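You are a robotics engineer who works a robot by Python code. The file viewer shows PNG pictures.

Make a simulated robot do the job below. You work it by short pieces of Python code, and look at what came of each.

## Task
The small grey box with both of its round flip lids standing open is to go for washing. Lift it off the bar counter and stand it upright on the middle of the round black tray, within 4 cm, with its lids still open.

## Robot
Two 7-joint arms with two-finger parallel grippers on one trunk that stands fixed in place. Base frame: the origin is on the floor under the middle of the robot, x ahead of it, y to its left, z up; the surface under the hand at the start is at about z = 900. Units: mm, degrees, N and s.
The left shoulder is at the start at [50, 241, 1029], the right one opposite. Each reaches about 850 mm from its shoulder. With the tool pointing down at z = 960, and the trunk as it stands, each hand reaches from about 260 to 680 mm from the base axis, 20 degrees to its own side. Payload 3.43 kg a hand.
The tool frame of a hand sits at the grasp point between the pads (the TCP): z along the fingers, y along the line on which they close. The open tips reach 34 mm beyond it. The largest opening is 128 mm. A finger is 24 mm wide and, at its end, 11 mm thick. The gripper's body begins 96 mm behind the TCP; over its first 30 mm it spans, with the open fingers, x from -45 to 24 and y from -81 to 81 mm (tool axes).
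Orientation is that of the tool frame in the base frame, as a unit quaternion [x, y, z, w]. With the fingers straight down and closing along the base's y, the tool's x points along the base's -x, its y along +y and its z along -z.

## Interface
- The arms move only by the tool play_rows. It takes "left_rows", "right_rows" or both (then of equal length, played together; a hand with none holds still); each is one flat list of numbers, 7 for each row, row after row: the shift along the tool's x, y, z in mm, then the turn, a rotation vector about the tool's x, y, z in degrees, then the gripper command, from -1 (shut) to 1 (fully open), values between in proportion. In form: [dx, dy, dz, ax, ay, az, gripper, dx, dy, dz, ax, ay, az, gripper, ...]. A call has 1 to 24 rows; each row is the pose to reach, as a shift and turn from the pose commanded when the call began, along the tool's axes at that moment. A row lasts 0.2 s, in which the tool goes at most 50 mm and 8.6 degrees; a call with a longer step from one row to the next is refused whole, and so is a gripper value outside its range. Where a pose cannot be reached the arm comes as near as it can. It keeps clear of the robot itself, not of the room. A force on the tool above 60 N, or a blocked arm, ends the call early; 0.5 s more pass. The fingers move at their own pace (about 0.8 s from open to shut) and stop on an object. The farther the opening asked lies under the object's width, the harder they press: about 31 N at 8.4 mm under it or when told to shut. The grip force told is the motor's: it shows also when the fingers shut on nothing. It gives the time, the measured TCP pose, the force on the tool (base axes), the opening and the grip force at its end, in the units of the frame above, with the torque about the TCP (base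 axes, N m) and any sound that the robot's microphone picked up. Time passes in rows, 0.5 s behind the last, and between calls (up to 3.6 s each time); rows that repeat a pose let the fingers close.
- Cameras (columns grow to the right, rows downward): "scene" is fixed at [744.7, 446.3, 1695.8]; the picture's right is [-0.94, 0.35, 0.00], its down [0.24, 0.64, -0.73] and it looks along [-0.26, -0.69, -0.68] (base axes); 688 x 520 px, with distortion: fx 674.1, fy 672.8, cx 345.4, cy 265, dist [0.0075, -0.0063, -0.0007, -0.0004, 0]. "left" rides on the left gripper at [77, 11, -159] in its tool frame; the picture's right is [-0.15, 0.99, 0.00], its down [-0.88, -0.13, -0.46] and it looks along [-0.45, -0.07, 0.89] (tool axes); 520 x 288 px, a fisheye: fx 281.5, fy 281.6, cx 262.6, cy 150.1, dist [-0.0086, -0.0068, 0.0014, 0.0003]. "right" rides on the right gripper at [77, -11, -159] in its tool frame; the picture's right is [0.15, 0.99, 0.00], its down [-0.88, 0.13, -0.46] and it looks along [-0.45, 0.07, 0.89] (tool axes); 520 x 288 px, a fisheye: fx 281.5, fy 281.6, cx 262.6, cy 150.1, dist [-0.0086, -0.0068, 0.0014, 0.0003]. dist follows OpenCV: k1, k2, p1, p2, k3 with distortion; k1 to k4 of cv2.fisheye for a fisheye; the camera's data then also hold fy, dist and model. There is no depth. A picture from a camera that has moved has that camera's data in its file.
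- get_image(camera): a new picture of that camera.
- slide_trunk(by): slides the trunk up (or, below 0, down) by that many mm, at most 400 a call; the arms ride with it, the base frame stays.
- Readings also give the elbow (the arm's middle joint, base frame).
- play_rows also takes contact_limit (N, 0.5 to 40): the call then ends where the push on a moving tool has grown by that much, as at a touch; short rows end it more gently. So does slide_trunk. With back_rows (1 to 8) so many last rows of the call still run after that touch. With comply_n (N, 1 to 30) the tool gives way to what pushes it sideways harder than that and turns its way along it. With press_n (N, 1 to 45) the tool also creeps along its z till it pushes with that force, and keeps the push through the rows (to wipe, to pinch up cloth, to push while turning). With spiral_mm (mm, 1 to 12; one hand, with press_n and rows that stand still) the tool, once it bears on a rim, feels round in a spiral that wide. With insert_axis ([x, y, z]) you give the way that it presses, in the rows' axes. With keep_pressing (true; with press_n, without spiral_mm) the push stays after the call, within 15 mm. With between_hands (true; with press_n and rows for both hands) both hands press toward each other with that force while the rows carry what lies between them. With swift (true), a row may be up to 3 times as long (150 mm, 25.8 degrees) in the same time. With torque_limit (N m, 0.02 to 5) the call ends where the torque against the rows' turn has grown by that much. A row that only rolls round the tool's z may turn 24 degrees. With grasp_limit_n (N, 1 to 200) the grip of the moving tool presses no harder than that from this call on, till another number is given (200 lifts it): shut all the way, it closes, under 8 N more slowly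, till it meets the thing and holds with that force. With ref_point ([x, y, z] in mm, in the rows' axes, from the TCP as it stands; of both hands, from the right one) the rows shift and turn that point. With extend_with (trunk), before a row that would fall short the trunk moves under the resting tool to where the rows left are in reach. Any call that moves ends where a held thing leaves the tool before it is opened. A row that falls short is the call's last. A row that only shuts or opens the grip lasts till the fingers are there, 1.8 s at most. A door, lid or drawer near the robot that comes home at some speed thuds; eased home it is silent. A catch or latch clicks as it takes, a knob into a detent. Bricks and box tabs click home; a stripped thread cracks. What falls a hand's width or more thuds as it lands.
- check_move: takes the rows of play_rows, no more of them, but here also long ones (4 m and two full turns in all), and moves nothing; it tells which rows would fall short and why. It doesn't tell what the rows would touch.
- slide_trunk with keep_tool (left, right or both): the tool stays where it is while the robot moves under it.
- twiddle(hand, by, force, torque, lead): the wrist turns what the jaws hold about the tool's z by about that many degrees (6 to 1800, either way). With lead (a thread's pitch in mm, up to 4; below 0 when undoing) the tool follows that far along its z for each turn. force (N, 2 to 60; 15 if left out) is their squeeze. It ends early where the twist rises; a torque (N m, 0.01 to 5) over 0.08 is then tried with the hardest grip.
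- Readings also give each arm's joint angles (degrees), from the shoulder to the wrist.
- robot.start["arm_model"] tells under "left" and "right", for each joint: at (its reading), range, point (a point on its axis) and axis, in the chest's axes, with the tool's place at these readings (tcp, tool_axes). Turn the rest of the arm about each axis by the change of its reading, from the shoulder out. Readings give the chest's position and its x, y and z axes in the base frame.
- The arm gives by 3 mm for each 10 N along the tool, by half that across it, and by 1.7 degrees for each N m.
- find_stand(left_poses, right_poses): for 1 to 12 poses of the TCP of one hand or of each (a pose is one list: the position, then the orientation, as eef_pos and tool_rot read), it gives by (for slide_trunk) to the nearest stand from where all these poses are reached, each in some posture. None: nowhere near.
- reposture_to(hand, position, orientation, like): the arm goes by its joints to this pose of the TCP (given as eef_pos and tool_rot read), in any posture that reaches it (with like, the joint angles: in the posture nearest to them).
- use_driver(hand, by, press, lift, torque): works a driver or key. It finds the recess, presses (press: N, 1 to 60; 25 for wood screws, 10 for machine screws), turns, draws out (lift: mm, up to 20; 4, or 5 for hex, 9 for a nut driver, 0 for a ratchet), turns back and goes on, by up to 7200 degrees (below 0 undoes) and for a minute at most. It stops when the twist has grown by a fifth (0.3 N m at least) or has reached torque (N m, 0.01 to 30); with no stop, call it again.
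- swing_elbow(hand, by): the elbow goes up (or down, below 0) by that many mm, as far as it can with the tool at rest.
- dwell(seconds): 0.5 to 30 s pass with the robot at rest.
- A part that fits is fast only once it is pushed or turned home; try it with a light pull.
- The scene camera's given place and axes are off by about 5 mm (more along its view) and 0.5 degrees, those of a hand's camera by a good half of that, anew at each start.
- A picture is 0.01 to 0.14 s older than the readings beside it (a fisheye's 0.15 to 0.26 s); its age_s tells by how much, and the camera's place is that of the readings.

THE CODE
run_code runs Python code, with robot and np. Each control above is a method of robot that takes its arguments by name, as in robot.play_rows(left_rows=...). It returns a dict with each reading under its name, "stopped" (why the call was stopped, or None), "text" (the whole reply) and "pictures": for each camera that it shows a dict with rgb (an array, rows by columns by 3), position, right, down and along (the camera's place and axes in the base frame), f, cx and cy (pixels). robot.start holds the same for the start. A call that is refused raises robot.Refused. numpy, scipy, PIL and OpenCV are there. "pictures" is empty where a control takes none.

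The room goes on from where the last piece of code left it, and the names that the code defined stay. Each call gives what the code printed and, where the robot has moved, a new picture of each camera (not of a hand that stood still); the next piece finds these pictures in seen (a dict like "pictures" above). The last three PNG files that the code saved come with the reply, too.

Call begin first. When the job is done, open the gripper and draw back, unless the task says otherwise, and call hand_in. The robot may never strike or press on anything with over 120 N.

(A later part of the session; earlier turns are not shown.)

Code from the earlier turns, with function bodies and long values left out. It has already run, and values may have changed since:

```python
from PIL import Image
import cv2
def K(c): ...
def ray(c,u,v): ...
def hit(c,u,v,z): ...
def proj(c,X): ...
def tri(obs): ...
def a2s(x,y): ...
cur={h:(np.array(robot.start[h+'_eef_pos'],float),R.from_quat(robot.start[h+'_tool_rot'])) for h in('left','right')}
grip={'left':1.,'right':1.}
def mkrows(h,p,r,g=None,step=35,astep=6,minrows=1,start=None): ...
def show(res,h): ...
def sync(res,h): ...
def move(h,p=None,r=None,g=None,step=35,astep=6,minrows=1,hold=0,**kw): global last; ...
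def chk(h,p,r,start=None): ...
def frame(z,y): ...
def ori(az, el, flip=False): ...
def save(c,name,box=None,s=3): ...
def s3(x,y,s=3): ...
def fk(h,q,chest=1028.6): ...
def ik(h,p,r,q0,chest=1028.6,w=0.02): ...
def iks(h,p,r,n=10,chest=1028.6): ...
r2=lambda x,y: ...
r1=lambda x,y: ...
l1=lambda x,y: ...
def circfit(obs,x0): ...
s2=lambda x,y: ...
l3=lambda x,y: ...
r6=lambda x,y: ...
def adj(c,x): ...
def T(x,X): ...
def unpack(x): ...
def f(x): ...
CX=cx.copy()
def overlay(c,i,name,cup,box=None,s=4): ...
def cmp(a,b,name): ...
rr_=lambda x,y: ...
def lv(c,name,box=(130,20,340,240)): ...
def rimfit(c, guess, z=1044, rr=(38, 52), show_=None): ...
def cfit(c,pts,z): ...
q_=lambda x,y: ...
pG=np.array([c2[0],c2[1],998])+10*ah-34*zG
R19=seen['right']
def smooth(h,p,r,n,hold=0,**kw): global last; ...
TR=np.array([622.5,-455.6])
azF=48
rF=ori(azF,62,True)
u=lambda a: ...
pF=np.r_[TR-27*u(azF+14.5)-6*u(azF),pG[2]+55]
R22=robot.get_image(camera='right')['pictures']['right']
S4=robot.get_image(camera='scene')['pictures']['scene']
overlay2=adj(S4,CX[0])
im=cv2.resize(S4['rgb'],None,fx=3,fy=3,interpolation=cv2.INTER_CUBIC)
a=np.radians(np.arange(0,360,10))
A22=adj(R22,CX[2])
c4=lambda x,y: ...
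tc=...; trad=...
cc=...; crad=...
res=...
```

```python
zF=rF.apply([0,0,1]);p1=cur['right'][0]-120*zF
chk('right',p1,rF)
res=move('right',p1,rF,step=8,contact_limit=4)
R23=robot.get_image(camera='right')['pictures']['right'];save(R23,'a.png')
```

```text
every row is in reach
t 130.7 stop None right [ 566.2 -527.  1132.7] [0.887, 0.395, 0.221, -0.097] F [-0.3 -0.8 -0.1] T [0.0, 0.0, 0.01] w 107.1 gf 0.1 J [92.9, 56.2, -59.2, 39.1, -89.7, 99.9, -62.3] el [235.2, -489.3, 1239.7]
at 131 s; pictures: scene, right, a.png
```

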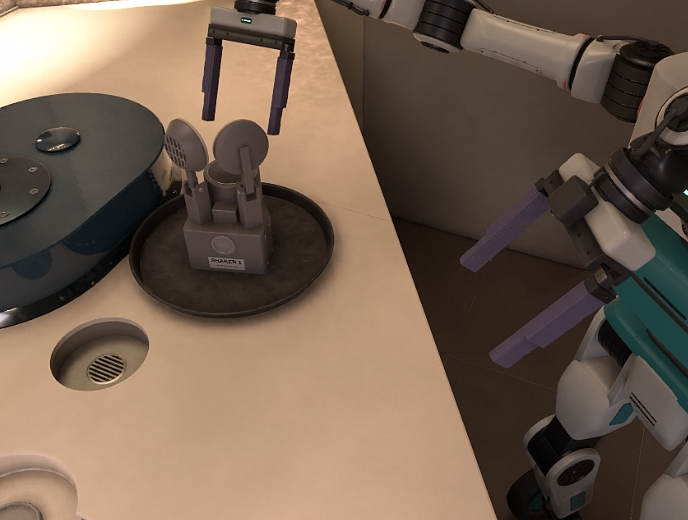

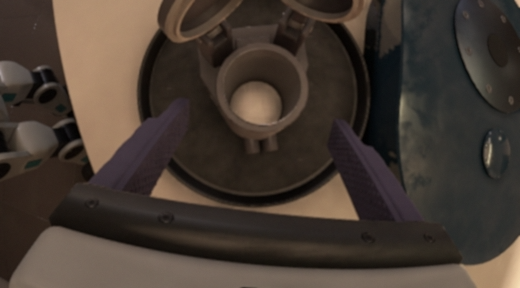

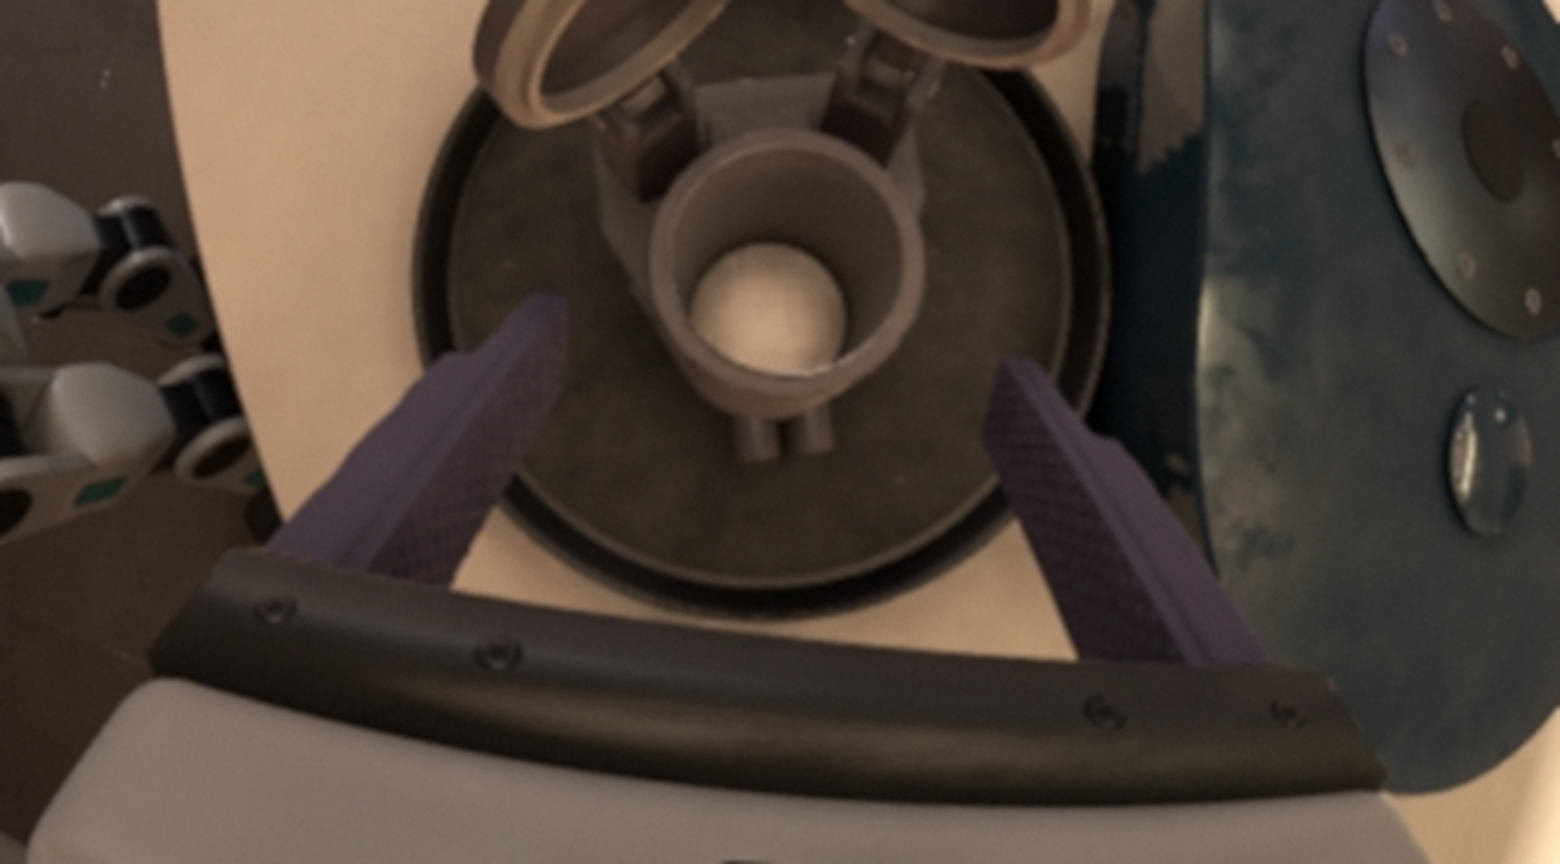

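```python
A23=adj(R23,CX[2])
tc,trad=cfit(A23,[s3(*p) for p in [(470,92),(425,185),(412,280),(422,370),(500,510),(620,595),(760,618),(900,590),(1008,518),(1095,380),(1108,250),(1085,160),(1025,70)]],921)
cc,crad=cfit(A23,[s3(*p) for p in [(672,262),(700,185),(785,150),(870,180),(903,262),(870,340),(790,376),(710,345)]],1048)
a,b=hit(A23,*s3(697,86),987),hit(A23,*s3(832,74),987);d=(b-a)[:2]/np.linalg.norm((b-a)[:2]);fr=np.array([-d[1],d[0]])
print('tray',tc,trad,'cup',cc,crad,'front dist',(a[:2]-cc)@fr)
for n,k in(('body centre',23),('centre of weight',42)): print(n,np.linalg.norm(cc+k*fr-tc))
p2=np.array([480,-540,1200.]);r2_=ori(35,40,True)
chk('right',p2,r2_)
res=move('right',p2,r2_,g=1.0,step=15,astep=4)
res=robot.dwell(seconds=3)
S5=robot.get_image(camera='scene')['pictures']['scene'];save(S5,'a.png',(110,90,350,330),4)
L10=robot.get_image(camera='left')['pictures']['left'];lv(L10,'b.png',(0,40,220,240))
```

```text
tray [ 620.4 -458.2] 173.41607757193768 cup [ 604.8 -487.4] 37.12833455871486 front dist 91.23966677860214
body centre 10.146420911695241
centre of weight 8.853947969349164
every row is in reach
t 132.8 stop None right [ 479.8 -538.  1201.7] [0.865, 0.271, 0.401, -0.128] F [ 1.6 -0.1 -1.1] T [0.04, 0.04, 0.01] w 128.2 gf 0.0 J [76.3, 88.6, -49.9, 75.2, -61.1, 80.4, -44.5] el [75.0, -549.9, 1227.1]
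at 136 s; pictures: scene, right, a.png, b.png
```

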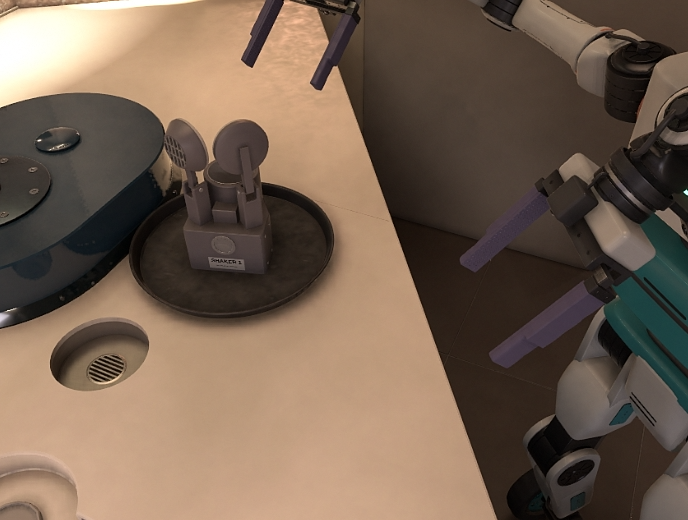

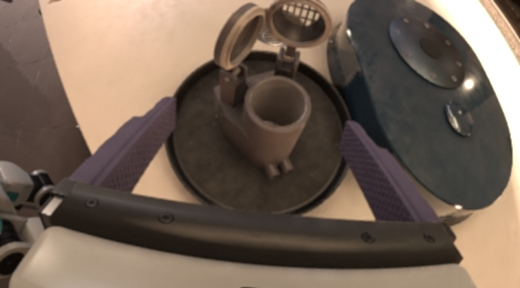

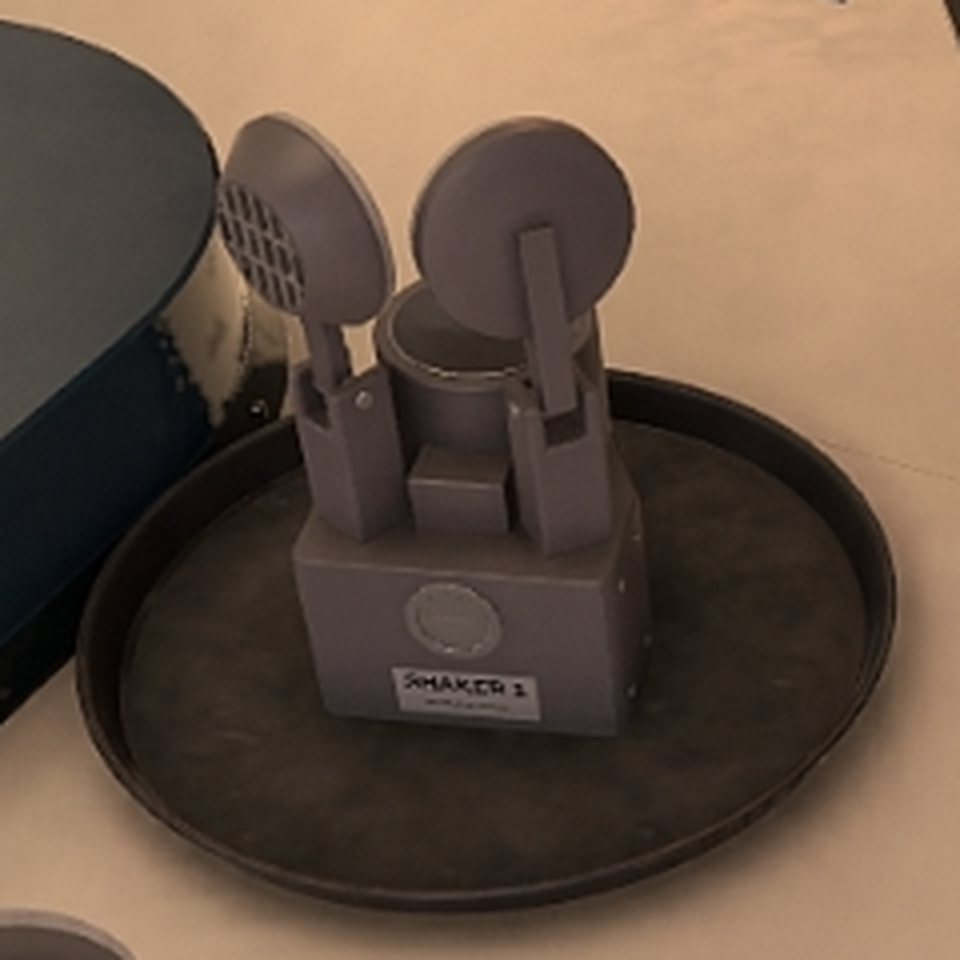

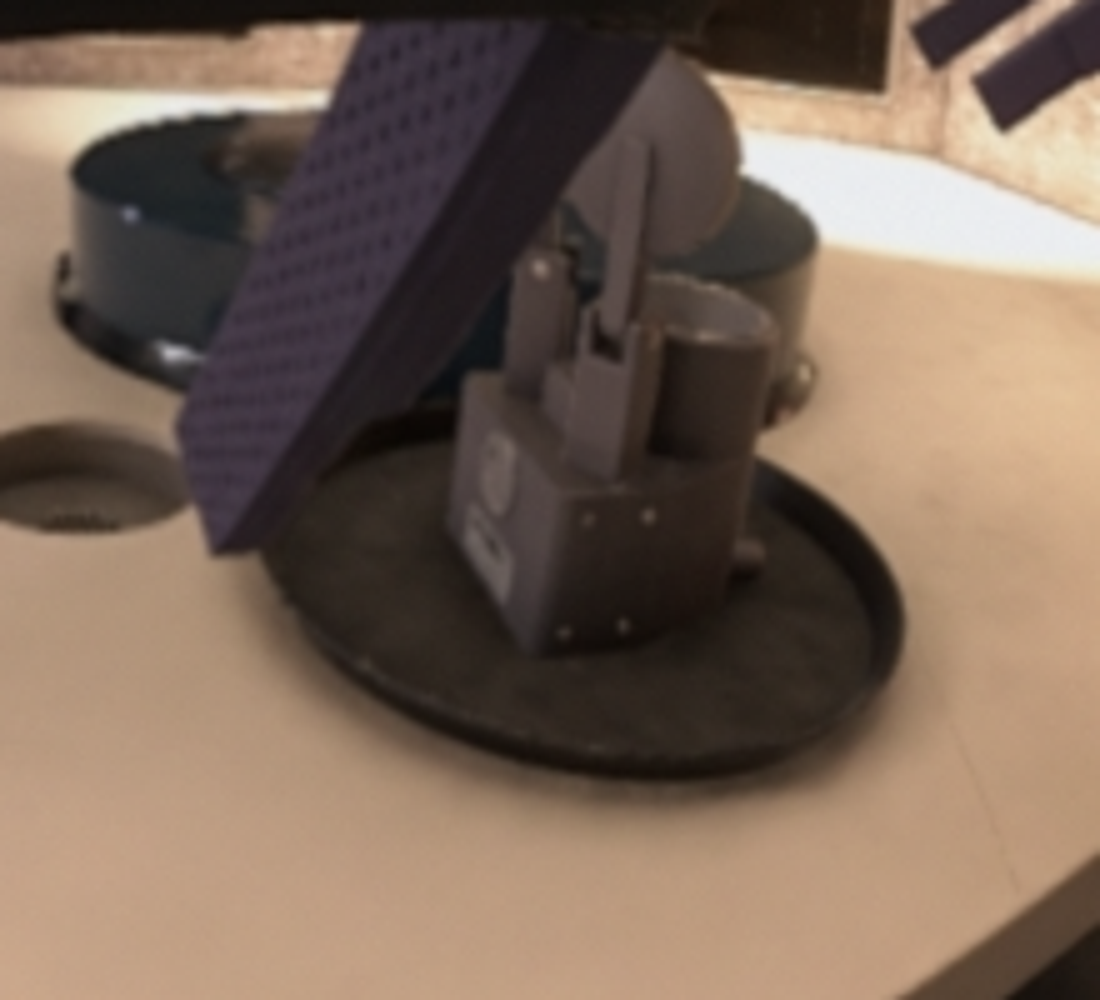

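Request:
hand_in()

```text
Handed in.
```

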